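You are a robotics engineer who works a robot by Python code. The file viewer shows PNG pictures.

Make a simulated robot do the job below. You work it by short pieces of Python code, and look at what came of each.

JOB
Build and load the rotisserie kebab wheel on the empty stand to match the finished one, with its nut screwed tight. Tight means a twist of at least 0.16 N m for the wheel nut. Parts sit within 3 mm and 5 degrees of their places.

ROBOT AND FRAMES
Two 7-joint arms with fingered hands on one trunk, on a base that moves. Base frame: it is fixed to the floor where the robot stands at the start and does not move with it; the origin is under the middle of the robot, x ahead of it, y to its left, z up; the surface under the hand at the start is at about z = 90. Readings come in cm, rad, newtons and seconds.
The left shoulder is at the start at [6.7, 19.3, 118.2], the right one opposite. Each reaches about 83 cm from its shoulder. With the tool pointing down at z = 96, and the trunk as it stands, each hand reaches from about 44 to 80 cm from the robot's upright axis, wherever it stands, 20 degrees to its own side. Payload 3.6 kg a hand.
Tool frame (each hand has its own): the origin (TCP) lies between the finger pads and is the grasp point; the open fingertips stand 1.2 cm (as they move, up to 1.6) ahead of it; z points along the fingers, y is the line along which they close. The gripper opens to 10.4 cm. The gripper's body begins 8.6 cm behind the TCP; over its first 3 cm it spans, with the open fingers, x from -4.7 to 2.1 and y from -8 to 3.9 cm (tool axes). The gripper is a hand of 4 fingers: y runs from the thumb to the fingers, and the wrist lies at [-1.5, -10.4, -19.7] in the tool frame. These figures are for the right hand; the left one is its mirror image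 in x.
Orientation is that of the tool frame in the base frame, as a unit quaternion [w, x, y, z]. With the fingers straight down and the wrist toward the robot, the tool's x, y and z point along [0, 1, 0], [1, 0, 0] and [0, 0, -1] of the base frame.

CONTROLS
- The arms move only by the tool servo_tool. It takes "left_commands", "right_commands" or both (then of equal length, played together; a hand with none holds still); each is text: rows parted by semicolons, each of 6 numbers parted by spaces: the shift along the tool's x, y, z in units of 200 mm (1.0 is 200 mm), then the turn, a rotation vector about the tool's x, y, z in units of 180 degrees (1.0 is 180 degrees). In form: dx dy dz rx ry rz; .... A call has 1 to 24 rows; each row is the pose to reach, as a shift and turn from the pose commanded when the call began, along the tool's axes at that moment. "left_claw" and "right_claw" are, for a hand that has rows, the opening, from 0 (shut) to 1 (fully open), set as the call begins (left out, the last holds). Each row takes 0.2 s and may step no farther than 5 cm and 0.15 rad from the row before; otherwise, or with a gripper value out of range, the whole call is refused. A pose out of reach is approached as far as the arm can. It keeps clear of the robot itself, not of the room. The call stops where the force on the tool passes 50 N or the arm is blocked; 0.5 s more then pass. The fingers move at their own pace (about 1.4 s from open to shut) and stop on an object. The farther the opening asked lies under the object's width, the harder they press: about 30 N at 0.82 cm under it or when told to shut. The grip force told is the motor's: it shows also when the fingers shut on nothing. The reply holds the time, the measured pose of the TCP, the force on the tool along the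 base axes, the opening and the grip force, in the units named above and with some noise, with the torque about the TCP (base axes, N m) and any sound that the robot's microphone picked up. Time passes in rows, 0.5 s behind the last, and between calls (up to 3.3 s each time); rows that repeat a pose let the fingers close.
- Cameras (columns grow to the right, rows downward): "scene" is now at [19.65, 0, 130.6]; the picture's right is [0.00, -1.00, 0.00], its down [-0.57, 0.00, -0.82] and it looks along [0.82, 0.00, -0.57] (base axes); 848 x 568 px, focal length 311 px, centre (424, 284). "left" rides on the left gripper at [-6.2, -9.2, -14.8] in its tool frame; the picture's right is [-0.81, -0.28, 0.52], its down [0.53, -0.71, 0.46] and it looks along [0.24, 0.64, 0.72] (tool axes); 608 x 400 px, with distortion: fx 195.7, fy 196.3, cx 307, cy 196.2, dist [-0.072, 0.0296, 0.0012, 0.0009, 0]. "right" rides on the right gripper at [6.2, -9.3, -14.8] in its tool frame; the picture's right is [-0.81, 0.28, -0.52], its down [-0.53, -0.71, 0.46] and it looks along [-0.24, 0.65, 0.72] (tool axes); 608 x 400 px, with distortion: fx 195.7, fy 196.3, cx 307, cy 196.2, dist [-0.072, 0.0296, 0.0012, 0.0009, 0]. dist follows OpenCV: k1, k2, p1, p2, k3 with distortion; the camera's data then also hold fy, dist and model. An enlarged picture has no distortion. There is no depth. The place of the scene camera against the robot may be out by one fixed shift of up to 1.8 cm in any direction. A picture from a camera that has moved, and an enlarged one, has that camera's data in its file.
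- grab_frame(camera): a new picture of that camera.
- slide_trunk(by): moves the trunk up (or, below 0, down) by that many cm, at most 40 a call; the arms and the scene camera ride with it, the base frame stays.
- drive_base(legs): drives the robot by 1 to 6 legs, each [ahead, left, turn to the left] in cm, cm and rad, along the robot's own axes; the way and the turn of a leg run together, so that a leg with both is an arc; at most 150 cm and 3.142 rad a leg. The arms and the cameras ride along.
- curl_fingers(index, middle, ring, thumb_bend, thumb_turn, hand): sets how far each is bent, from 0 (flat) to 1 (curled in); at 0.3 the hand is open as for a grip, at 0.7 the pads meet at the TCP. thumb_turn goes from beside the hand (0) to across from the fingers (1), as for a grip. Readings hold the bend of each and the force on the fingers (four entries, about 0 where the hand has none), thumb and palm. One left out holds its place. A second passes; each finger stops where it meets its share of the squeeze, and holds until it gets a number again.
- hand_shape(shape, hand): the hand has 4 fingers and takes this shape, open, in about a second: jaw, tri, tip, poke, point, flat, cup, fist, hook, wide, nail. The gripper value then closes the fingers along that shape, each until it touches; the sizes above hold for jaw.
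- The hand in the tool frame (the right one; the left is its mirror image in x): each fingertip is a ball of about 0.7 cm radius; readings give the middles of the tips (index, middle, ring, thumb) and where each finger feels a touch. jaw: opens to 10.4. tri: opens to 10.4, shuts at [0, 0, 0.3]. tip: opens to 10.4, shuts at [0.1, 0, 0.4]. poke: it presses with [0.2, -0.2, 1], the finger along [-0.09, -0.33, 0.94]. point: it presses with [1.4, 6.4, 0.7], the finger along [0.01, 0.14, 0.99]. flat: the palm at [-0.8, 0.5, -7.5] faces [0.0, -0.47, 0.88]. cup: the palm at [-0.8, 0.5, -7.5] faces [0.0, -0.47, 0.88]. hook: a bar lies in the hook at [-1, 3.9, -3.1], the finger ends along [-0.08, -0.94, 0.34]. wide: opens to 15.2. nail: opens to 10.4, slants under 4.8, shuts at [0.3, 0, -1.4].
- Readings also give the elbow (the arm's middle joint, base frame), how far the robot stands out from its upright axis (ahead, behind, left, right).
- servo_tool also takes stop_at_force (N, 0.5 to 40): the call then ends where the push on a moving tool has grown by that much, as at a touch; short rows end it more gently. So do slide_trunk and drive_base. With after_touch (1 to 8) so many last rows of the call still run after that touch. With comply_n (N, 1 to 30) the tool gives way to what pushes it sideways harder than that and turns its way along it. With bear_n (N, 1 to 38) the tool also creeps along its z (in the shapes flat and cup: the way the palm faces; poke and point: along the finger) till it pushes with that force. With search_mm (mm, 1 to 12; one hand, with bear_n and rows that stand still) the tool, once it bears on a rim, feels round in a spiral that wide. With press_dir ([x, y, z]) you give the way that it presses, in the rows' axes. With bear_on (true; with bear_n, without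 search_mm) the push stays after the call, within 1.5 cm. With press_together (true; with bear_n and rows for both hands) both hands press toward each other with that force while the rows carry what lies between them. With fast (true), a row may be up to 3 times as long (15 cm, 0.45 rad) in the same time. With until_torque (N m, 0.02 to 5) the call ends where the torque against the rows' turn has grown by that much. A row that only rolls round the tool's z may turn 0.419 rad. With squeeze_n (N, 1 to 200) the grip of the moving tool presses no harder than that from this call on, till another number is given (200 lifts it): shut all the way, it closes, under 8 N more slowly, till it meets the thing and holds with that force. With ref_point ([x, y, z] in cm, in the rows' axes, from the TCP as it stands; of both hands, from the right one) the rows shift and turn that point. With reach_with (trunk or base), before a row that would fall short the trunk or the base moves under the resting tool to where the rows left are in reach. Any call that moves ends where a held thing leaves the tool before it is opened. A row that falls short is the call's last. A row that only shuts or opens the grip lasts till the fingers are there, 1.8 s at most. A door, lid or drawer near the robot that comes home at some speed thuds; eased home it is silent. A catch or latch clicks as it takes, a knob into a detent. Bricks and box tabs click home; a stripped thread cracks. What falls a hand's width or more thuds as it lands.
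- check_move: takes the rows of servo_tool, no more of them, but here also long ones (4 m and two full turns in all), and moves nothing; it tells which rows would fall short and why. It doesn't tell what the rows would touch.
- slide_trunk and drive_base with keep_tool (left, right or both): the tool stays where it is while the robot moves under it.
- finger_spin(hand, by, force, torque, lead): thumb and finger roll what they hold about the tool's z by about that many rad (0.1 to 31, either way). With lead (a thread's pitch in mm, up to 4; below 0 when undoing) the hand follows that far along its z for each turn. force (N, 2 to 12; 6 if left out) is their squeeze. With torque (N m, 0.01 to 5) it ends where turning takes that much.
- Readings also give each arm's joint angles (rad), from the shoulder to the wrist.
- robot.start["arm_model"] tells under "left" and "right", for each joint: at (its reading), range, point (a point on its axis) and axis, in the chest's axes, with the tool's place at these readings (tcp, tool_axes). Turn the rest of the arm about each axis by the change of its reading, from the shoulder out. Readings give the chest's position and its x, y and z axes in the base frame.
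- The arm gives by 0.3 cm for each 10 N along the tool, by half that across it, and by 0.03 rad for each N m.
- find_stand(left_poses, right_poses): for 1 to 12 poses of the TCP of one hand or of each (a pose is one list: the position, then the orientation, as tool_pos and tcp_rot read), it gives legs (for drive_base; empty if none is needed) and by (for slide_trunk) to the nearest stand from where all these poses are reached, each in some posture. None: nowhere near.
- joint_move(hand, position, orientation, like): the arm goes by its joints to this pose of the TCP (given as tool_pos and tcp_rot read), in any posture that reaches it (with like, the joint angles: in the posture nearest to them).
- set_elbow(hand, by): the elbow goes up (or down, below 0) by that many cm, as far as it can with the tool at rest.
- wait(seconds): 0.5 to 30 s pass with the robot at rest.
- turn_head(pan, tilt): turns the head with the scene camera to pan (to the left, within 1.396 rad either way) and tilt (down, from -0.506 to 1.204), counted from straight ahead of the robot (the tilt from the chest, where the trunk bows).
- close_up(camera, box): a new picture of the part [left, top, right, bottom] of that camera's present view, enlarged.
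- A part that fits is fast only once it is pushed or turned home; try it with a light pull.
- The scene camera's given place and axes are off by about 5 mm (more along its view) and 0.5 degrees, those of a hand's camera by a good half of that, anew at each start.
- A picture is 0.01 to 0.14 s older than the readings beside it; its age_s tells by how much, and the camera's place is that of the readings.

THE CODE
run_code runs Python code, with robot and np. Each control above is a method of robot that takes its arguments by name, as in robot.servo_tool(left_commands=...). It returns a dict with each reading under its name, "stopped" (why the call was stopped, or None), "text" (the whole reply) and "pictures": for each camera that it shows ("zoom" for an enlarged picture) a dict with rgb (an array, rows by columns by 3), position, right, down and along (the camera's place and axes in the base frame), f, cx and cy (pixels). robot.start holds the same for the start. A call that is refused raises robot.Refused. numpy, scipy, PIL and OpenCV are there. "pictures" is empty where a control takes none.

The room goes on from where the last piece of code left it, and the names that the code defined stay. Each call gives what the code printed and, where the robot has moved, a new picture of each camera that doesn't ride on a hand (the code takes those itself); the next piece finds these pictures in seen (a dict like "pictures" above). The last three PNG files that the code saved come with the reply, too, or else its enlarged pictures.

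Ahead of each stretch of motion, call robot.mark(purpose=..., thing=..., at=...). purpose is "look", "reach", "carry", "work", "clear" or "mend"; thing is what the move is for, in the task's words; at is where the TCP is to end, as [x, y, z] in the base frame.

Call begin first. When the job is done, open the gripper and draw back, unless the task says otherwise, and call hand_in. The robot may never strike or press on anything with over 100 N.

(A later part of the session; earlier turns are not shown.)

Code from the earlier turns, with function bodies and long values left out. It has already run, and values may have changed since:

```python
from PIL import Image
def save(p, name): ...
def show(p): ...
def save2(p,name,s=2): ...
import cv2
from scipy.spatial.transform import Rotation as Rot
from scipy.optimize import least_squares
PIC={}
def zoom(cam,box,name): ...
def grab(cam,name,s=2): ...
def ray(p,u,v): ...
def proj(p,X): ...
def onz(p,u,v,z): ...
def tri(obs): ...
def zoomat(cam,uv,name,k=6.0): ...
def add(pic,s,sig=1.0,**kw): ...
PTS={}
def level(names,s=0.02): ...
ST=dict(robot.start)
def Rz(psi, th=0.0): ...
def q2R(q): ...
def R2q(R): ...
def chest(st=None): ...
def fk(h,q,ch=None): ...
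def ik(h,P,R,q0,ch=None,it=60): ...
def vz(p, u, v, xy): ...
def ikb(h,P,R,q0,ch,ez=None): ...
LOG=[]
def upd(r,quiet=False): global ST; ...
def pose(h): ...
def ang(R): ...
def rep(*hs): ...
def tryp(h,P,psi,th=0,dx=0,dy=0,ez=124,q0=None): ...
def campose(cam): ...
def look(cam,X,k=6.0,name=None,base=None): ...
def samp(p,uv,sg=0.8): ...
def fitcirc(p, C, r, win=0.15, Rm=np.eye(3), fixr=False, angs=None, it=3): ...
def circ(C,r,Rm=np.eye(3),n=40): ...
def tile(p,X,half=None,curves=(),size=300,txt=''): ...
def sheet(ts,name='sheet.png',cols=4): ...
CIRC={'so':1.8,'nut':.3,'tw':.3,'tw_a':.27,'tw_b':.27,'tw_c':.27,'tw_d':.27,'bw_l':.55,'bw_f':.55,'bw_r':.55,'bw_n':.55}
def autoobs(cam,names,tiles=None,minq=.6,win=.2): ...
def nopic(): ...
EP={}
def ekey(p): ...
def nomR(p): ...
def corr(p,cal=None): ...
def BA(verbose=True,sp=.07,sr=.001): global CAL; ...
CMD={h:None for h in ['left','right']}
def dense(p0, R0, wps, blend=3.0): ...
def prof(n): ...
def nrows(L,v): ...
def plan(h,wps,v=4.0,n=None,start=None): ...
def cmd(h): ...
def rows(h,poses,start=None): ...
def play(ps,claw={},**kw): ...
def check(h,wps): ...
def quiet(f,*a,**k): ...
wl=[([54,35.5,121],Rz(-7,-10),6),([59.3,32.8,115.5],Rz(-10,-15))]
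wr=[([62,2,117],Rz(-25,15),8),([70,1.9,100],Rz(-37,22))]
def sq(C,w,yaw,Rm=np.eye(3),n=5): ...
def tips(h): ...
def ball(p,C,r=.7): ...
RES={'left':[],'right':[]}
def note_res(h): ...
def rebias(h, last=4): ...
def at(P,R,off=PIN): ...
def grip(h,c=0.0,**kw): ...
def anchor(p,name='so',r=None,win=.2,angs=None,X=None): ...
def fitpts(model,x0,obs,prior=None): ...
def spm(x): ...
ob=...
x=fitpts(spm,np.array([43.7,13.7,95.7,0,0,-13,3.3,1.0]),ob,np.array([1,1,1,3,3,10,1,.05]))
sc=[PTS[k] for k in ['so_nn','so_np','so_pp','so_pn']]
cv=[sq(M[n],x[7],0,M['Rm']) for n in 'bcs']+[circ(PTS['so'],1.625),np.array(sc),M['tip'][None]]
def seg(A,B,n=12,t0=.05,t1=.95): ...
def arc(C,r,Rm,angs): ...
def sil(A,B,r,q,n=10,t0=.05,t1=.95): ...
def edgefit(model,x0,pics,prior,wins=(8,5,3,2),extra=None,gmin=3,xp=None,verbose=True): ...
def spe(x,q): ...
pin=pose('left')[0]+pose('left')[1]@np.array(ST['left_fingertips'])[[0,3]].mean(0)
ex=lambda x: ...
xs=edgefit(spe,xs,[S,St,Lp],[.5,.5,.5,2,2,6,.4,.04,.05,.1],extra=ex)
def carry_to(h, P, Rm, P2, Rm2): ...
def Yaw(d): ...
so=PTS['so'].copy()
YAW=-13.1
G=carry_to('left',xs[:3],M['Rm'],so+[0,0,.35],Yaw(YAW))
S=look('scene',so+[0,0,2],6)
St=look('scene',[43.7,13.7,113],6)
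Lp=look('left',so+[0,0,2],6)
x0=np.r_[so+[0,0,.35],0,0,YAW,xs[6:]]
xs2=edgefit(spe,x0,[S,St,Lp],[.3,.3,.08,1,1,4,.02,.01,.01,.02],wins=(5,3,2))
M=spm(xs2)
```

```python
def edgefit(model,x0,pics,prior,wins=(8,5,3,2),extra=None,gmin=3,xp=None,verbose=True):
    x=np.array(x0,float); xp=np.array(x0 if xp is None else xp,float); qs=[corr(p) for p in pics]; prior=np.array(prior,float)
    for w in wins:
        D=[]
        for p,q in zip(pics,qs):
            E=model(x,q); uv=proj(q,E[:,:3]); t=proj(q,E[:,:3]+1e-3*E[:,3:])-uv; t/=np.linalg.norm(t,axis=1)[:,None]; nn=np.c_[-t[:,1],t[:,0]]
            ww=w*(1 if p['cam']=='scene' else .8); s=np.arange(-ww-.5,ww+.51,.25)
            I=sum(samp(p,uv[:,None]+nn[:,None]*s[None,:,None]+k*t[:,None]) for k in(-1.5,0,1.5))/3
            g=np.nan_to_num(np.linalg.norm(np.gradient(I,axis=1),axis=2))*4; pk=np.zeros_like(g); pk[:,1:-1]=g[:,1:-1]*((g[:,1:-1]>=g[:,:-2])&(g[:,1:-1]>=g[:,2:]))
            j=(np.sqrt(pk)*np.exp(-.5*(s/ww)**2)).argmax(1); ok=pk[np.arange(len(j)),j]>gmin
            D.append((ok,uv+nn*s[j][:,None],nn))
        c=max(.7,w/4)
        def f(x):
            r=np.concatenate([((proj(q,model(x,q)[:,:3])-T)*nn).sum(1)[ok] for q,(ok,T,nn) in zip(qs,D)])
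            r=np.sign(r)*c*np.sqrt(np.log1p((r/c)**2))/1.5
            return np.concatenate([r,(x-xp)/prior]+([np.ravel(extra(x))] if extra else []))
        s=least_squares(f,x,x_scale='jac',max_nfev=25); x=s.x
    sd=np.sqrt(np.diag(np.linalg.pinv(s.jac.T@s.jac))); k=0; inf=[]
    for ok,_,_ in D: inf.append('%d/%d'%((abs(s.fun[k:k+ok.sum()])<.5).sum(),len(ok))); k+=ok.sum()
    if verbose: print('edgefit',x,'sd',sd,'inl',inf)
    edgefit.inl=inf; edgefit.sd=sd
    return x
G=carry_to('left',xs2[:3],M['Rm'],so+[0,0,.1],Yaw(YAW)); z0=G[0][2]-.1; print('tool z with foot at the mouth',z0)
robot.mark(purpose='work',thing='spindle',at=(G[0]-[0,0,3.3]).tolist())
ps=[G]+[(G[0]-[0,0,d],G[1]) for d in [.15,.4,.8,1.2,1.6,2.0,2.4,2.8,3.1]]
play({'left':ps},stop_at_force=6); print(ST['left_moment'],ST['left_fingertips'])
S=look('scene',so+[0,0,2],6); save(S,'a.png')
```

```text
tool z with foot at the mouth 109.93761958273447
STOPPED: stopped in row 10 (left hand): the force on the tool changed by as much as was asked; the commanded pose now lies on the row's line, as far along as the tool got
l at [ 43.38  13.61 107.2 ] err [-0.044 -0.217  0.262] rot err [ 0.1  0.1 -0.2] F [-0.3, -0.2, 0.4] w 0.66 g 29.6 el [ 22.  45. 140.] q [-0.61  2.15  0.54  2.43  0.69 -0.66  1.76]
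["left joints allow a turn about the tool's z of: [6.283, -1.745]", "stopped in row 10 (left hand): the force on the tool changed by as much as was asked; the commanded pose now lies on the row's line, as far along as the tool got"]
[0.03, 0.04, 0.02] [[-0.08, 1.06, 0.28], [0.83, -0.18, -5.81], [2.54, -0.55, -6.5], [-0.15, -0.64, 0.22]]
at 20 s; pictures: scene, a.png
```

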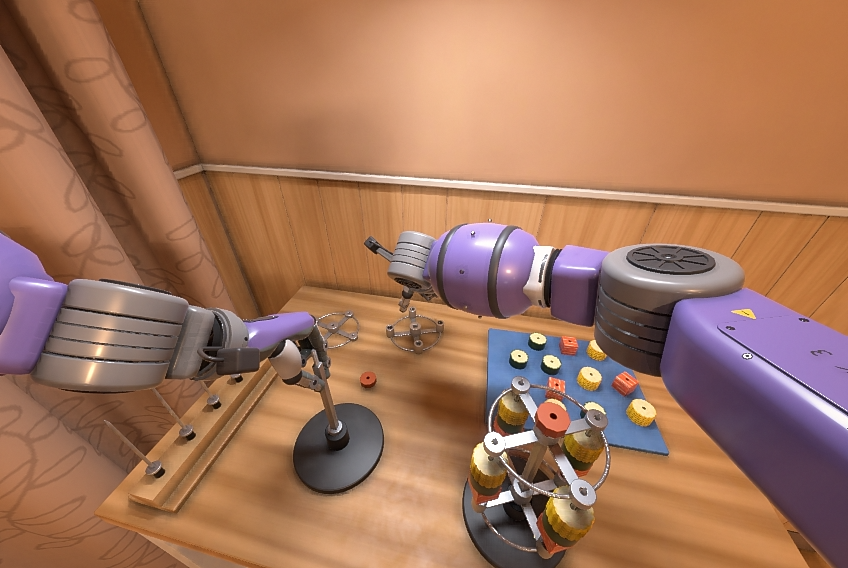

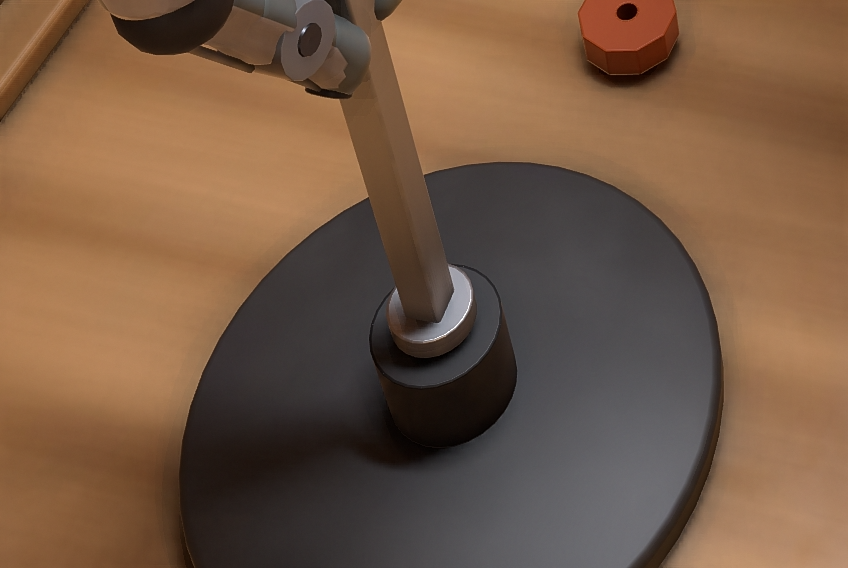

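```python
def down(h): return (cmd(h)[1].T@np.array([0,0,-1.])).round(4).tolist()
def press(h,F,n=6,**kw):
    r=play({h:[cmd(h)]*n},bear_n=F,press_dir=down(h),**kw); print('M',ST[h+'_moment'],'tips',ST[h+'_fingertips'][0],ST[h+'_fingertips'][3]); return r
press('left',16,6)
S=look('scene',so+[0,0,2],6); St=look('scene',[43.7,13.7,110],6); anchor(S,angs=np.arange(110,340,4))
print(fitcirc(S,so+[0,0,.8],1.07,.15,fixr=True,angs=np.arange(-130,0,4)))
sheet([tile(S,so+[0,0,.5],2.2,[],450),tile(St,[43.7,13.7,109],3.2,[],450)])
```

```text
l at [ 43.51  13.74 106.94] err [ 0.13  0.13 -0.26] rot err [-0.4 -0.5 -0.1] F [0.0, 0.4, 14.5] w 0.65 g 30.3 el [ 23.  45. 140.] q [-0.62  2.15  0.55  2.43  0.67 -0.66  1.77]
["left joints allow a turn about the tool's z of: [6.283, -1.745]"]
M [-0.03, 0.02, -0.02] tips [-0.08, 1.06, 0.28] [-0.15, -0.64, 0.22]
anchor scene [-0.011  0.007 -0.004] q 0.81
(array([43.802, 13.73 , 95.602]), 1.07, np.float64(0.9090909090909091))
at 21 s; pictures: scene, sheet.png
```

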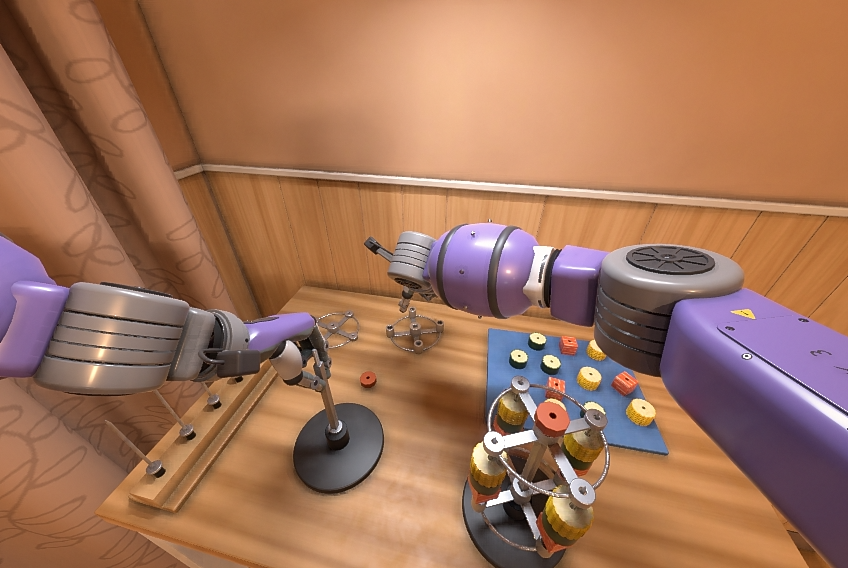

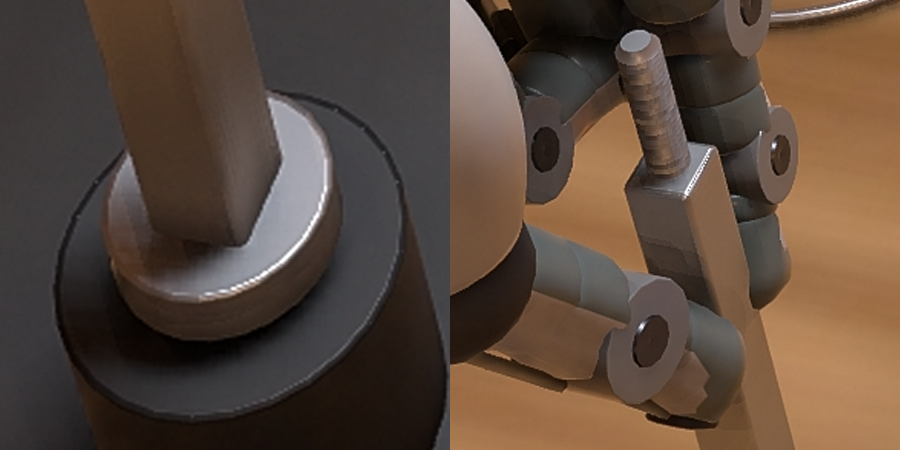

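```python
def zfit(p,xy,z,r,angs,win=.15,fixr=True):
    C,rr,q=fitcirc(p,np.r_[xy[:2],z],r,win,fixr=fixr,angs=np.array(angs)); uv=proj(corr(p),C)[0]; X=vz(p,*uv,xy[:2]); return X,rr,q
ks=[k for k in PIC if k.startswith('v') and PIC[k]['cam']=='scene'][-3:]
for k in ks[:2]: print(k,zfit(PIC[k],so,95.85,1.07,np.arange(-130,0,4)))
ax=PTS['m_nut']; print(ax,[PTS[k] for k in ['m_a','m_b','m_c','m_d']])
print('table-wheel: hub top',PTS['bw'],'cup top',PTS['bw_n'],'tw hub',PTS['tw'],'boss',PTS['tw_a'],'nut',PTS['nut'])
Sm=look('scene',[ax[0],ax[1],97],6,'S_mod3'); save(Sm,'a.png')
cv=lambda zs,r:[circ([ax[0],ax[1],z],r) for z in zs]
sheet([tile(PIC['S_mod'],[ax[0],ax[1],96.3],3,cv([94.8],1.625),450),tile(Sm,[ax[0],ax[1],96.3],3,cv([94.8],1.625),450),tile(St,[so[0],so[1],111],2,[sq([so[0],so[1],110.1],.95,YAW),[[so[0],so[1],112.6]]],450)])
```

```text
v106 (array([43.667, 13.685, 95.861]), 1.07, np.float64(0.8484848484848485))
v107 (array([43.674, 13.672, 95.817]), 1.07, np.float64(0.9090909090909091))
[ 34.463 -12.632 113.476] [array([ 33.206,  -6.959, 111.913]), array([ 28.806, -13.857, 111.905]), array([ 35.693, -18.211, 111.902]), array([ 40.074, -11.325, 111.915])]
table-wheel: hub top [69.942  1.833 92.434] cup top [64.217  1.041 92.752] tw hub [70.859 21.112 91.875] boss [73.522 26.247 91.18 ] nut [55.848 10.727 91.956]
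at 21 s; pictures: a.png, sheet.png
```

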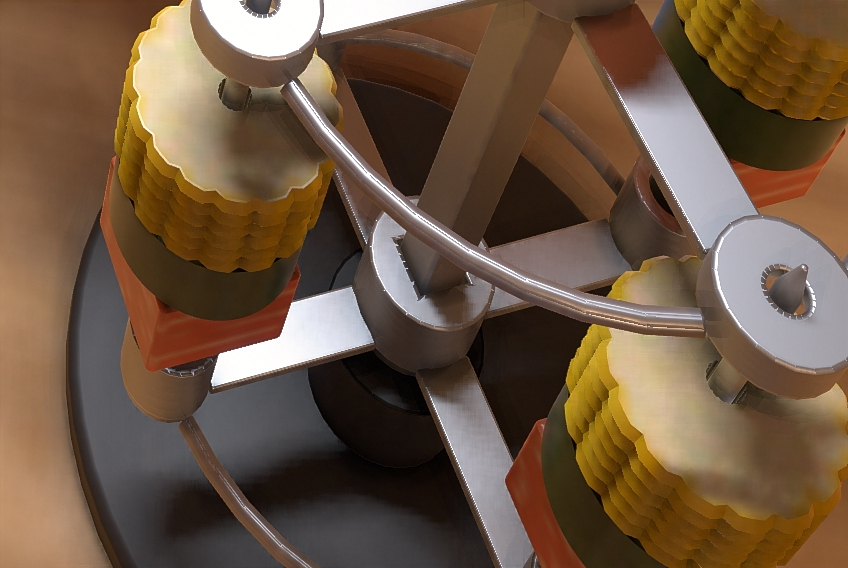

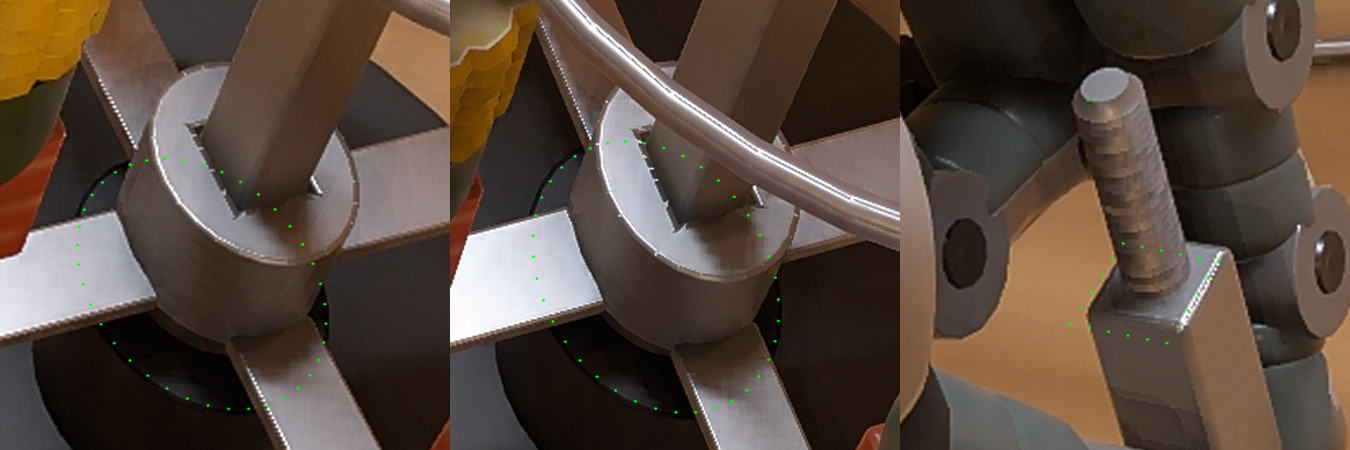

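```python
for p in [PIC['S_mod'],Sm]:
    print('hub top',zfit(p,ax,97.85,1.32,np.arange(70,260,4),.2,False))
    print('hub bottom',zfit(p,ax,95.8,1.33,np.r_[np.arange(130,175,2)],.2))
Sb=look('scene',PTS['bw'],6,'S_bw2'); bwc=np.mean([PTS[k] for k in ['bw_l','bw_f','bw_r','bw_n']],0); print(bwc)
print('table hub top',zfit(Sb,bwc,92.43,1.32,np.arange(0,360,4),.2,False))
print('table hub bottom',zfit(Sb,bwc,90.3,1.33,np.r_[np.arange(115,170,2),np.arange(205,250,2)],.2))
Lb=look('left',PTS['bw'],6); 
sheet([tile(Sb,bwc-[0,0,1.3],2.3,[circ(np.r_[bwc[:2],92.43],1.33),circ(np.r_[bwc[:2],90.3],1.33)],450),tile(PIC['S_mod'],[ax[0],ax[1],96.8],2.3,[circ([ax[0],ax[1],97.9],1.33),circ([ax[0],ax[1],95.8],1.33)],450),tile(PIC['S_mod2'],[ax[0],ax[1],111.5],3,[circ([ax[0],ax[1],110.15],1.33),circ([ax[0],ax[1],111.75],1.33)],450)])
```

```text
hub top (array([ 34.452, -12.646,  97.97 ]), np.float64(1.27012539893541), np.float64(0.8333333333333334))
hub bottom (array([ 34.484, -12.606,  95.853]), 1.33, np.float64(0.9130434782608695))
hub top (array([ 34.456, -12.64 ,  98.003]), np.float64(1.2737119513304045), np.float64(0.6666666666666666))
hub bottom (array([ 34.328, -12.813,  95.606]), 1.33, np.float64(0.34782608695652173))
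[69.944  1.845 92.753]
table hub top (array([69.944,  1.852, 92.444]), np.float64(1.290406974527591), np.float64(0.8666666666666667))
table hub bottom (array([69.944,  1.853, 90.321]), 1.33, np.float64(0.6862745098039216))
at 21 s; pictures: sheet.png
```

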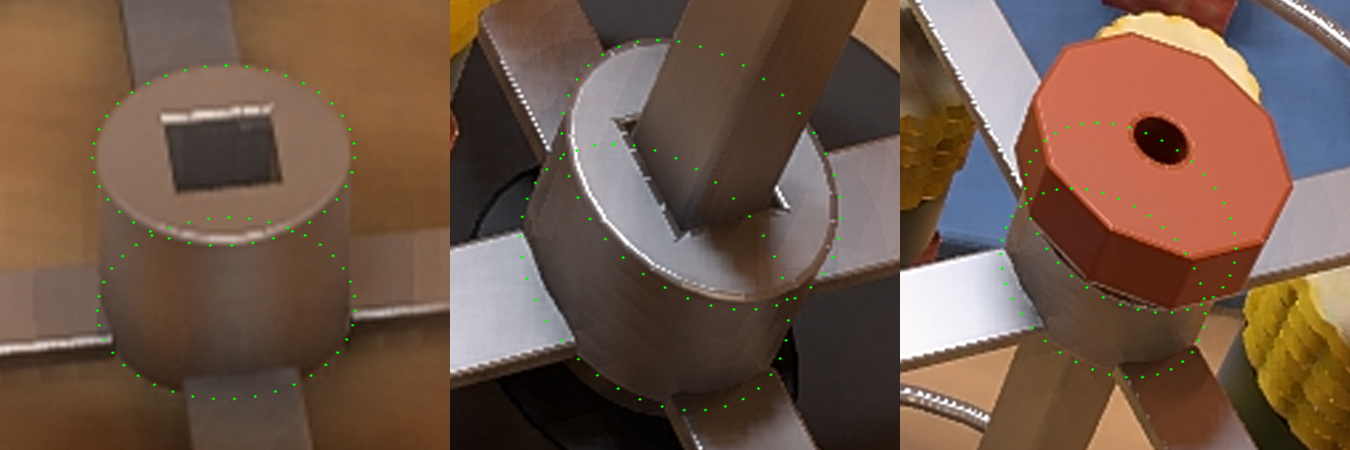

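```python
p0,R=cmd('left')
play({'left':[(p0+[0,0,.35],R),(p0+[0,0,.6],R),(p0+[0,0,.6],R),(p0+[0,0,.6],R)]})
S=look('scene',so+[0,0,2],6); print(zfit(S,so,95.85,1.07,np.arange(-130,0,4))); nopic()
```

```text
l at [ 43.37  13.75 107.22] err [-0.14  0.01 -0.32] rot err [ 0.3  0.4 -0. ] F [-0.6, -0.6, 2.8] w 0.64 g 29.7 el [ 22.  44. 140.] q [-0.61  2.15  0.54  2.43  0.69 -0.66  1.76]
["left joints allow a turn about the tool's z of: [6.283, -1.745]"]
(array([43.669, 13.682, 95.82 ]), 1.07, np.float64(0.8787878787878788))
at 22 s; pictures: scene, none.png
```

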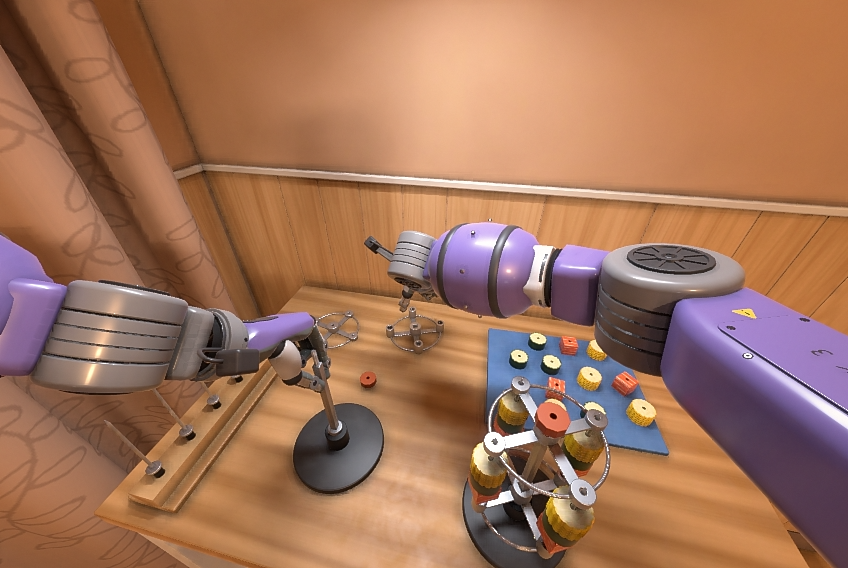

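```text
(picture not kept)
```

```python
p0,R=cmd('left')
play({'left':[(p0+[0,0,.42],R)]*3})
S=look('scene',so+[0,0,2],6); print(zfit(S,so,95.9,1.07,np.arange(-130,0,4))); nopic()
```

```text
l at [ 43.38  13.75 107.26] err [-0.13  0.01 -0.7 ] rot err [ 0.3  0.4 -0. ] F [0.0, 0.4, -2.1] w 0.67 g 30.3 el [ 22.  44. 140.] q [-0.6   2.15  0.54  2.44  0.7  -0.66  1.75]
["left joints allow a turn about the tool's z of: [6.283, -1.745]"]
(array([43.675, 13.67 , 95.935]), 1.07, np.float64(0.8787878787878788))
at 23 s; pictures: scene, none.png
```

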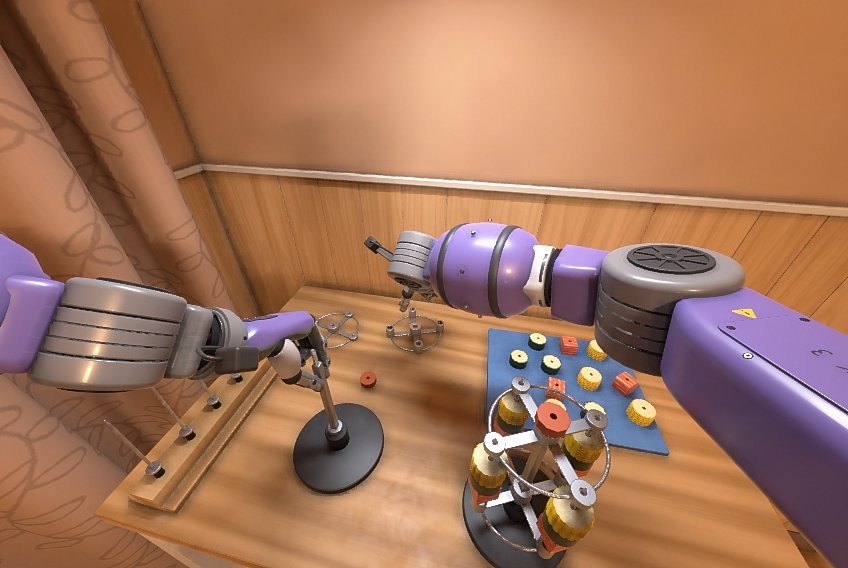

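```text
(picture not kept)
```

```python
press('left',26,7)
S=look('scene',so+[0,0,2],6); print(zfit(S,so,95.8,1.07,np.arange(-130,0,4)),fitcirc(S,so,1.625,.1,fixr=True,angs=np.arange(110,340,4))); nopic()
```

```text
l at [ 43.37  13.57 106.76] err [-0.14 -0.17 -1.2 ] rot err [-0.  -0.3 -0. ] F [-0.6, 1.2, 21.3] w 0.71 g 29.9 el [ 23.  45. 139.] q [-0.65  2.14  0.55  2.43  0.64 -0.67  1.78]
["left joints allow a turn about the tool's z of: [6.283, -1.745]"]
M [-0.05, -0.07, 0.0] tips [-0.08, 1.06, 0.28] [-0.28, -0.52, 0.24]
(array([43.691, 13.638, 95.817]), 1.07, np.float64(0.9090909090909091)) (array([43.691, 13.668, 94.802]), 1.625, np.float64(0.9137931034482759))
at 24 s; pictures: scene, none.png
```

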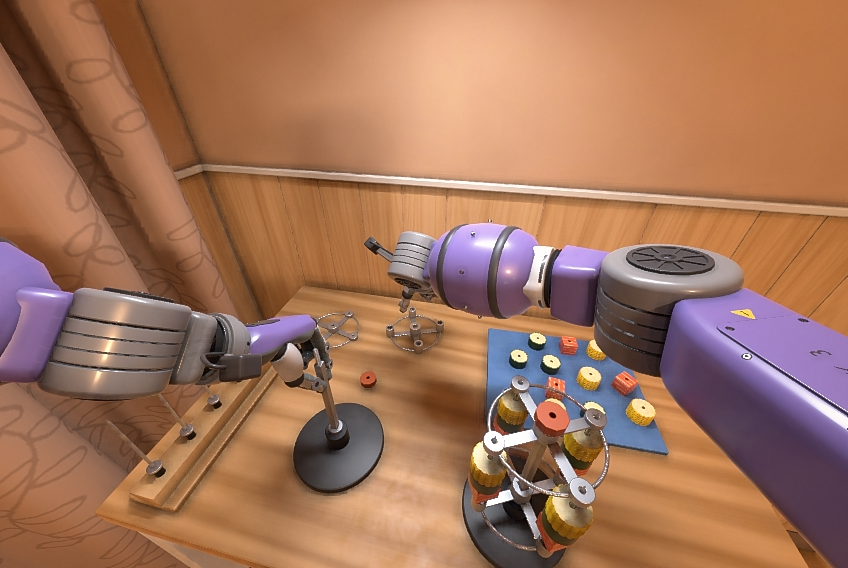

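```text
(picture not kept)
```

```python
def handcam(h,P,R):
    s=-1 if h=='left' else 1; p=dict(PIC['L0' if h=='left' else 'R0']); p.pop('_g0.8',None)
    p.update(position=P+R@np.array([6.27*s,-9.3,-14.9]),right=R@np.array([-.811,.276*s,-.517*s]),down=R@np.array([-.533*s,-.713,.455]),along=R@np.array([-.243*s,.645,.725])); return p
for k in ['sk1','sk2','sk3','sk4']: print(k,PTS[k])
for k,psi in [('sk1',-13),('sk1',-45),('sk1',-60),('sk4',-45),('sk4',-60),('sk4',-80)]:
    P=PTS[k]+[0,0,3.5]; c=handcam('left',P,Rz(psi,-15)); print(k,psi,c['position'],proj(c,[[43.7,13.7,113],[43.7,13.7,96]]).round())
    tryp('left',P.round(1).tolist(),psi,-15,ez=135)
# hand shape from the scene picture taken just before the spindle grasp
L=[l for l in LOG if abs(l['left_width']-3.02)<.01][0]; P=np.array(L['left_tool_pos']); R=q2R(L['left_tcp_rot'])
k=[k for k in PIC if k.startswith('v') and PIC[k]['cam']=='scene' and abs(proj(corr(PIC[k]),[59.3,32.8,108])[0]-[424,284]).max()<15][0]; q=corr(PIC[k]); print(k)
def intool(u,v,x):
    o,d=ray(q,u,v); o=R.T@(o-P); d=R.T@d; return o+d*(x-o[0])/d[0]
for n,u,v,x in [('i tip',494,269,0),('i dip',512,217,-.8),('i pip',491,137,-.9),('i mcp',398,22,-1.0),('t tip',388,366,0),('t ip',341,333,-.9),('t mcp',228,240,0),('t base',200,110,0),('t base L',125,105,0),('t base R',283,160,0),('m dip',378,215,.1),('m tip',312,188,.85),('palm',300,80,-1),('palm2',400,40,-1),('palm3',30,137,-1)]: print(n,intool(u,v,x))
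nopic()
```

```text
sk1 [ 37.85   37.464 107.221]
sk2 [ 43.252  36.324 107.225]
sk3 [ 48.575  35.128 107.229]
sk4 [ 53.95   33.946 107.222]
sk1 -13 [ 28.293  37.413 126.736] [[443.  77.]
 [421. 172.]]
l [37.9, 37.5, 110.7] -13 -15 err 0.00 q [-1.13  1.26  1.4   2.1   1.79 -1.    0.02] el [  1.  50. 127.]
sk1 -45 [ 29.718  42.485 126.736] [[341.  81.]
 [353. 160.]]
l [37.9, 37.5, 110.7] -45 -15 err 0.00 q [ 0.69  1.8  -0.66  1.83 -0.75  1.05  2.31] el [  7.  50. 135.]
sk1 -60 [ 31.295  44.418 126.736] [[302.  90.]
 [325. 163.]]
l [37.9, 37.5, 110.7] -60 -15 err 0.00 q [ 0.22  1.77 -0.2   1.71 -0.69  1.22  2.08] el [ 10.  50. 135.]
sk4 -45 [ 45.818  38.967 126.737] [[467.  90.]
 [435. 187.]]
l [53.9, 33.9, 110.7] -45 -15 err 0.00 q [-0.85  2.07  0.78  1.29 -0.55  1.04  2.25] el [ 23.  45. 136.]
sk4 -60 [ 47.394  40.9   126.737] [[414.  83.]
 [403. 173.]]
l [53.9, 33.9, 110.7] -60 -15 err 0.00 q [-0.97  2.18  0.85  1.08 -0.46  1.27  1.98] el [ 26.  43. 135.]
sk4 -80 [ 50.168  42.723 126.737] [[354.  84.]
 [363. 166.]]
l [53.9, 33.9, 110.7] -80 -15 err 0.00 q [-1.03  2.41  0.67  0.78 -0.25  1.56  1.59] el [ 31.  39. 135.]
v102
i tip [0.    2.246 0.014]
i dip [-0.8    3.117 -1.212]
i pip [-0.9    3.931 -3.541]
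i mcp [-1.     3.341 -7.798]
t tip [ 0.    -2.212  0.092]
t ip [-0.9   -3.315 -1.911]
t mcp [ 0.    -3.681 -5.37 ]
t base [ 0.    -2.208 -8.461]
t base L [ 0.    -3.695 -9.544]
t base R [ 0.    -1.167 -6.21 ]
m dip [ 0.1    0.243 -3.405]
m tip [ 0.85  -0.382 -4.841]
palm [-1.    -0.138 -7.992]
palm2 [-1.     3.077 -7.362]
palm3 [ -1.     -6.563 -10.341]
at 24 s; pictures: none.png
```

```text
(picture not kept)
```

```python
Ls=[l for l in LOG if l['t']>=8]
A=np.array([l['right_tool_pos'] for l in Ls]); B=np.array([fk('right',l['right_joint angles'],chest(l))[0] for l in Ls]); ch=np.array([l['chest position'] for l in Ls])
print(len(A),'tool',A.mean(0),A.std(0),'fk',B.mean(0),B.std(0),'chest sd',ch.std(0),'corr',[np.corrcoef(A[:,i],B[:,i])[0,1].round(2) for i in range(3)])
CMD['right']=(A.mean(0),CMD['right'][1]); RES['right']=[]
bwyaw=np.degrees(np.arctan2(*((PTS['bw_f']-PTS['bw_n'])+(Yaw(-90)@(PTS['bw_l']-PTS['bw_r'])))[1::-1])); print(bwyaw)
Rr=Rz(bwyaw-45,22); Gr=at([bwc[0],bwc[1],91.75],Rr)
p0,R=pose('left'); CMD['left']=(p0-[0,0,.6],R); RES['left']=[]
robot.mark(purpose='clear',thing='spindle',at=(p0+[0,0,.5]).tolist())
play({'left':[(p0+[0,0,.5],R)]*3},claw={'left':.28}); note_res('left'); rebias('left')
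p0,R=cmd('left'); Rl=Rz(-45,-15); Gl=at(PTS['sk4']+[0,0,3],Rl)
robot.mark(purpose='reach',thing='bottom wheel and skewer',at=Gr[0].tolist())
pl=plan('left',[(p0+[1,4,4.5],R,3),(Gl[0]+[-2,-4,2.5],Rz(-40,-15),3),Gl]); pr=plan('right',[(Gr[0]+[0,0,4],Rr),Gr],n=len(pl))
play({'left':pl,'right':pr},claw={'right':.42}); note_res('left'); note_res('right')
S=look('scene',bwc,6); Rp=look('right',bwc-[0,0,1],4); Lp=look('left',so+[0,0,9],3)
sheet([tile(S,bwc,7,[],500),tile(Rp,bwc-[0,0,1],4,[],500),tile(Lp,so+[0,0,9],10,[],500)])
```

```text
11 tool [ 69.817   1.898 100.088] [0.038 0.015 0.048] fk [ 69.852   1.912 100.146] [0.061 0.06  0.065] chest sd [0.067 0.076 0.033] corr [np.float64(0.77), np.float64(0.33), np.float64(0.7)]
7.98121678276625
l at [ 43.38  13.74 106.81] err [ 0.01  0.17 -0.45] rot err [0.3 0.7 0.2] F [0.0, -0.1, 0.6] w 2.66 g 0.1 el [ 23.  45. 139.] q [-0.63  2.15  0.55  2.43  0.67 -0.67  1.77]
["left joints allow a turn about the tool's z of: [6.283, -1.745]"]
bias left [ 0.01  0.17 -0.45]
l at [ 53.81  33.5  110.68] err [-0.207 -0.514  0.101] rot err [0.3 0.6 0.1] F [-0.1, -0.2, -0.8] w 2.85 g 0.0 el [ 23.  45. 135.] q [-0.85  2.08  0.78  1.29  2.58 -1.04 -0.87]
r at [69.85  1.61 92.35] err [-0.011 -0.125  0.257] rot err [0.1 0.  0.1] F [-1.4, 0.4, -0.1] w 4.32 g 0.1 el [ 37. -18. 120.] q [ 1.5   0.05 -1.76  0.9  -2.46  1.   -1.11]
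["left joints allow a turn about the tool's z of: [0.698, -2.793]", "right joints allow a turn about the tool's z of: [0.349, -1.745]", 'the left forearm leant on something, up to 22 N']
at 29 s; pictures: scene, sheet.png
```

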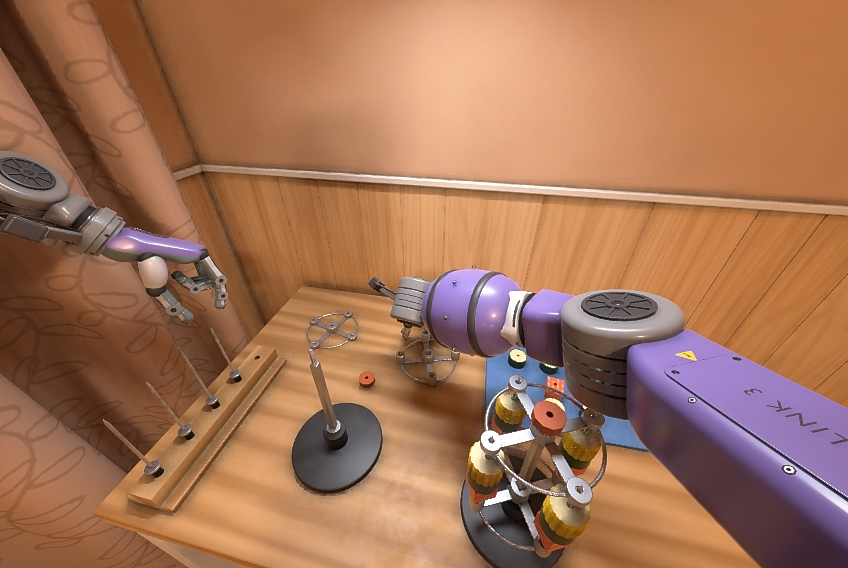

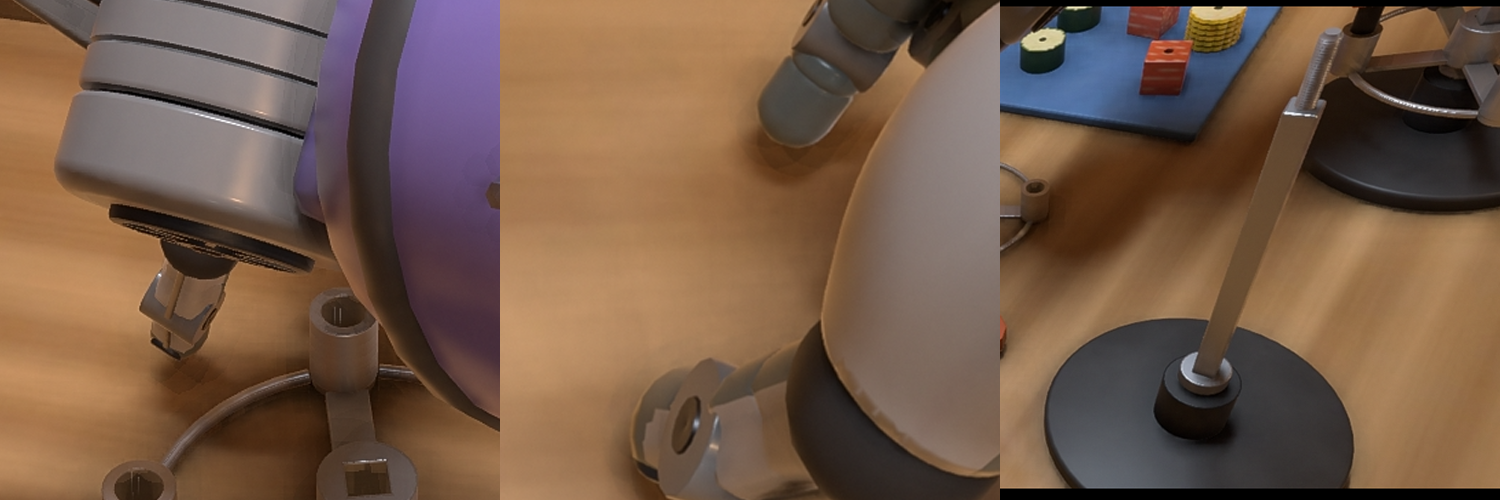

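```python
print(LOG[-1]['text']); print(LOG[-2]['t'],LOG[-2]['chest position'],LOG[-2]['chest axes'],LOG[-2]['robot x, y, heading'],LOG[-2]['right_joint angles'])
b=campose('scene'); print(b['position'],b['along'],b['right'])
grab('left','a'); grab('right','b'); p=zoom('scene',[370,270,680,480],'c')
```

```text
t: 29.1
left_tool_pos: [53.81, 33.5, 110.68]
left_tcp_rot: [0.046, 0.915, 0.381, -0.124]
left_ft_force: [-0.1, -0.2, -0.8]
left_moment: [0.0, 0.0, -0.01]
left_width: 2.85
left_grip_force: 0.0
left_shape: tip
left_bend: [0.58, 0.93, 0.95, 0.6, 1.0]
left_finger forces: [0.1, 0.0, 0.0, 0.0, 0.1, 0.0]
left_fingertips: [[-0.08, 2.21, 0.4], [0.87, -0.29, -4.7], [2.48, -0.68, -5.49], [0.06, -2.28, 0.25]]
left_joint angles: [-0.848, 2.077, 0.784, 1.292, 2.58, -1.042, -0.869]
left_elbow: [23.12, 45.32, 135.39]
right_tool_pos: [69.85, 1.61, 92.35]
right_tcp_rot: [-0.086, 0.878, 0.438, 0.171]
right_ft_force: [-1.4, 0.4, -0.1]
right_moment: [-0.03, 0.02, 0.02]
right_width: 4.32
right_grip_force: 0.1
right_shape: tip
right_bend: [0.53, 0.93, 0.95, 0.54, 1.0]
right_finger forces: [0.1, 0.0, 0.0, 0.0, 0.0, 0.1]
right_fingertips: [[0.02, 2.87, 0.41], [-0.88, -0.36, -4.67], [-2.49, -0.69, -5.46], [-0.02, -3.03, 0.31]]
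right_joint angles: [1.503, 0.051, -1.765, 0.899, -2.457, 0.995, -1.11]
right_elbow: [37.32, -17.81, 119.8]
left joints allow a turn about the tool's z of: [0.698, -2.793]
right joints allow a turn about the tool's z of: [0.349, -1.745]
the left forearm leant on something, up to 22 N
trunk travel left (down, up): [-51.4, 2.2]
robot x, y, heading: [5.11, -0.0, -0.002]
stands out: [68.9, 26.0, 55.1, 26.0]
chest position: [5.13, -0.44, 129.5]
chest axes: [[0.9764, 0.0008, -0.2157], [-0.0001, 1.0, 0.003], [0.2157, -0.0029, 0.9764]]
head pan, tilt: [0.0, 0.606]
25.5 [5.42, 0.0, 129.65] [[0.977, 0.0001, -0.2134], [-0.0001, 1.0, 0.0], [0.2134, 0.0, 0.977]] [5.12, -0.0, -0.002] [1.635, 0.134, -1.712, 1.1, -2.377, 1.147, -1.138]
[ 18.22  -0.42 141.93] [ 0.823  0.002 -0.568] [ 0.    -1.    -0.003]
at 29 s; pictures: a.png, b.png, c.png
```

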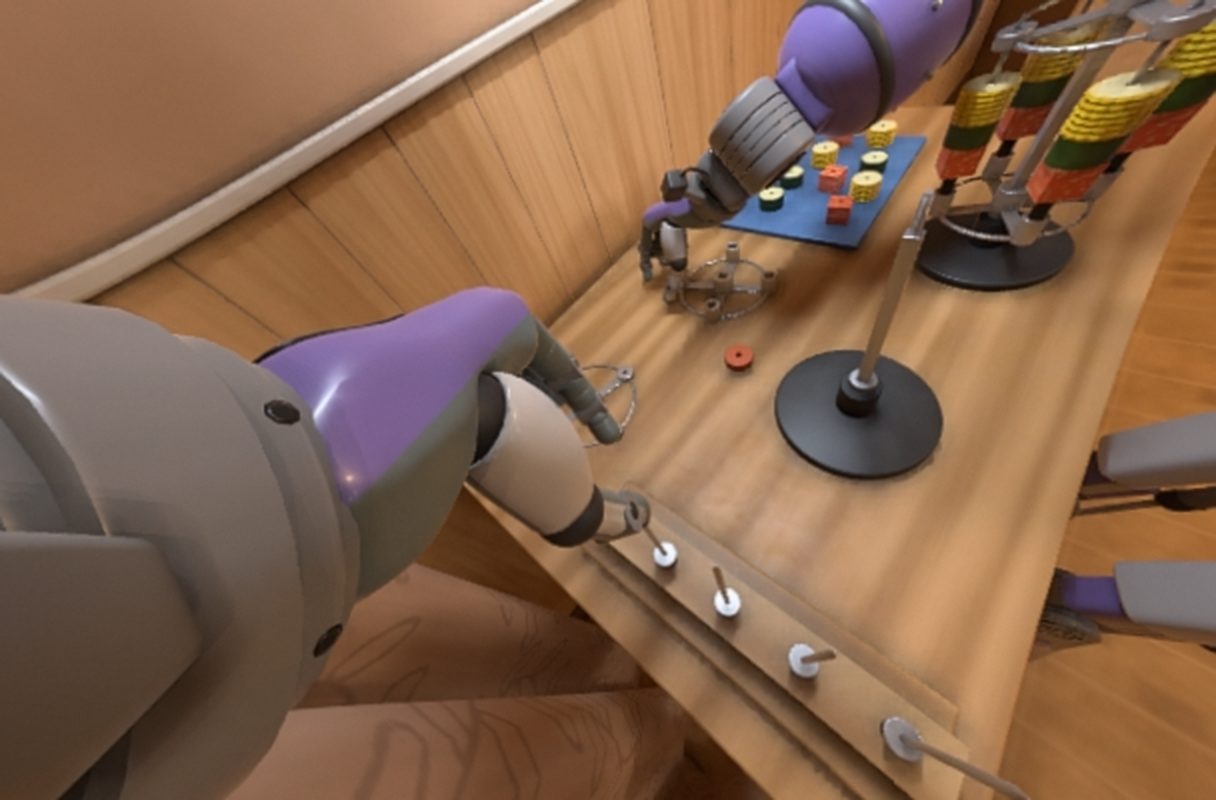

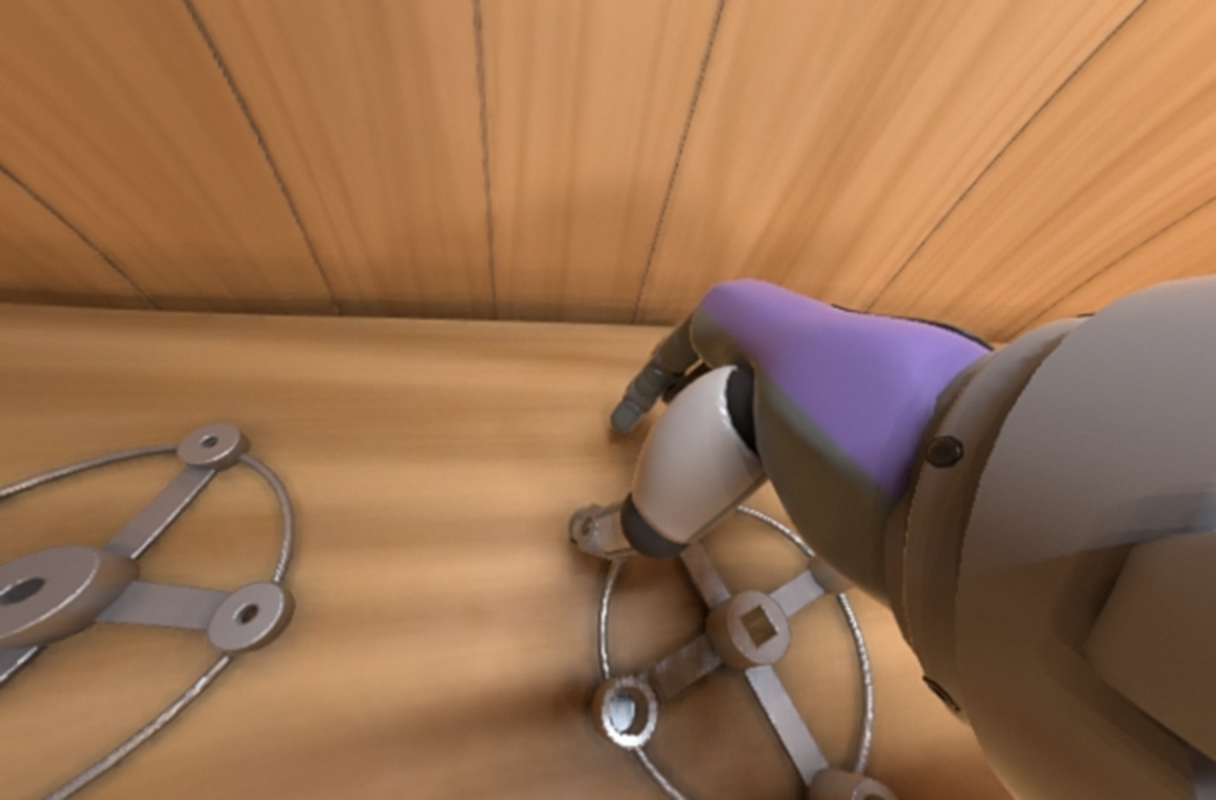

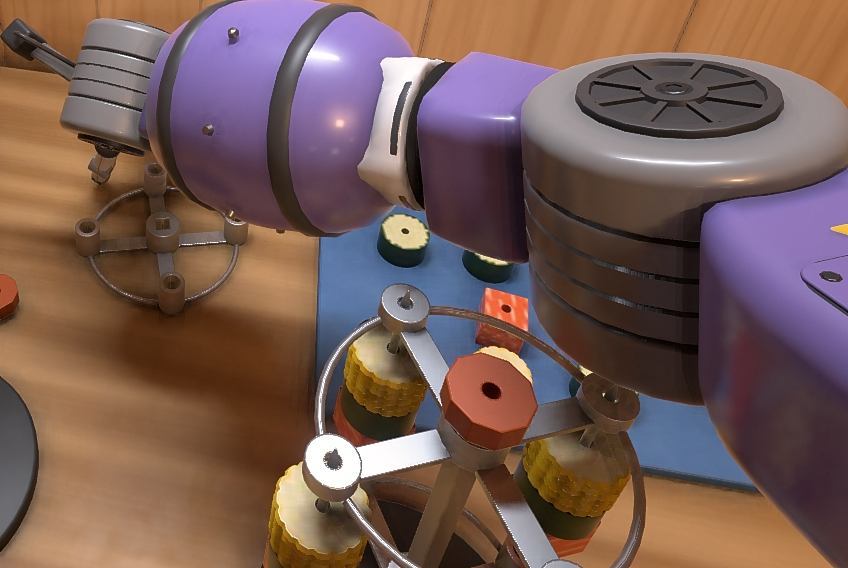

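```python
Sc=PIC['c']; q=corr(Sc)
for k,uv in dict(m_nut=(491.5,391),m_d=(408,289),m_a=(336,449)).items(): print(k,onz(q,*uv,PTS[k][2])-PTS[k])
cups={k:onz(q,*uv,92.75) for k,uv in dict(f=(154.5,171),l=(86.5,226.5),n=(172,282)).items()}; print(cups)
Sb=look('scene',[60,-.7,92],6); 
for k in cups: cups[k]=fitcirc(Sb,cups[k],.6,.2)[0]
bw2=(cups['f']+cups['n'])/2; print(cups,bw2,np.degrees(np.arctan2(*(cups['f']-cups['n'])[1::-1])))
def armpts(h,q,ch=None):
    # spheres (x,y,z,r) that cover the arm
    p,R,pts,ax=fk(h,q,ch); S=[]; sh,el,wr=pts[1],pts[3],pts[5]
    for t in np.linspace(.2,.9,6): S.append(np.r_[sh+(el-sh)*t,5.8])
    for c,a,r,hl in [(el,ax[3],5.5,6.3),(wr,ax[5],4.6,5.2)]:
        u=np.cross(a,[.3,.2,.9]); u/=np.linalg.norm(u); v=np.cross(a,u)
        for k in(-1,0,1):
            for an in np.linspace(0,2*np.pi,12,endpoint=False): S.append(np.r_[c+a*k*(hl-1.2)+(r-1.2)*(np.cos(an)*u+np.sin(an)*v),1.2])
    d=-(ax[4] if np.dot(ax[4],wr-el)>0 else -ax[4])
    for s,r in [(8,5.6),(11,6.5),(14,6.5),(17,5.2),(21,5),(25,5)]: S.append(np.r_[wr+d*s,r])
    s=-1 if h=='left' else 1
    for x,r in [([-1.5,-7.5,-15.5],4),([-1.3,-5,-12],3.6),([-1.3,-1.5,-10.5],3.3),([-1.3,1.5,-9.5],3),([6.6,-10,-15.8],2.6),([3,-9,-15.5],1.5)]: S.append(np.r_[p+R@(np.array(x)*[s,1,1]),r])
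    return np.array(S)
MOD=np.vstack([circ([34.46,-12.63,111.3],6.5,n=36),[PTS[k] for k in ['m_a','m_b','m_c','m_d']],circ([34.46,-12.63,113.5],1.7,n=12)]+[circ([34.46,-12.63,z],7.5,n=36) for z in(100,104,107.8)])
def clear(h,q,ch=None):
    S=armpts(h,q,ch); dm=(np.linalg.norm(S[:,None,:3]-MOD[None],axis=2)-S[:,3:]).min()
    dc=(60.5-(S[:,:2]@[.225,.974]+S[:,3])).min(); return dm,dc
print('now',clear('right',ST['right_joint angles']),clear('left',ST['left_joint angles']))
im=np.asarray(campose('scene')['rgb']).astype(np.uint8).copy(); b=corr(campose('scene'))
for h in ['left','right']:
    for s in armpts(h,ST[h+'_joint angles']):
        if np.dot(s[:3]-b['position'],b['along'])>s[3]+2:
            d=s[:3]-b['position']; d/=np.linalg.norm(d); a=np.cross(d,[0,0,1]); a/=np.linalg.norm(a)
            cv2.polylines(im,[proj(b,circ(s[:3],s[3],np.stack([a,np.cross(d,a),d],1),24)).astype(np.int32)],False,(0,255,0),1)
Image.fromarray(im).save('a.png')
def simik(h,q0,poses,ch=None,W=None):
    q=np.array(q0,float); out=[]; p0,R0=fk(h,q,ch)[:2]
    for P,R in poses:
        q,e,_=ik(h,P,R,q,ch,20); out.append((q.copy(),e))
    return out
La=[l for l in LOG if l['t']==4.2][0]; Lb=[l for l in LOG if l['t']>7][0]
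for h,w in [('right',wr),('left',wl)]:
    ps=plan(h,w,n=30,start=(np.array(La[h+'_tool_pos']),q2R(La[h+'_tcp_rot']))); qq=simik(h,La[h+'_joint angles'],ps)[-1][0]; print(h,qq,fk(h,qq)[2][3],'real',Lb[h+'_joint angles'],Lb[h+'_elbow'])
```

```text
m_nut [-0.001 -0.004  0.   ]
m_d [ 0.129 -0.022  0.   ]
m_a [-0.013 -0.017  0.   ]
{'f': array([67.236, -0.718, 92.75 ]), 'l': array([61.236,  4.514, 92.75 ]), 'n': array([55.994, -1.889, 92.75 ])}
{'f': array([67.471, -0.762, 92.75 ]), 'l': array([61.179,  4.436, 92.75 ]), 'n': array([55.969, -1.879, 92.75 ])} [61.72 -1.32 92.75] 5.542011223538919
now (np.float64(-0.024049532752383973), np.float64(36.34133582546658)) (np.float64(36.27083134177791), np.float64(-1.5614308616458246))
right [ 1.578  0.118 -1.601  1.062 -2.453  1.177 -1.204] [ 37.699 -20.447 122.388] real [1.63, 0.134, -1.712, 1.096, -2.377, 1.143, -1.14] [38.02, -20.61, 124.22]
left [-0.61   2.13   0.612  1.454  2.279 -0.693 -0.041] [ 21.924  44.345 139.625] real [-0.625, 2.129, 0.627, 1.463, 2.257, -0.691, -0.021] [22.15, 44.69, 139.59]
at 29 s; pictures: a.png
```

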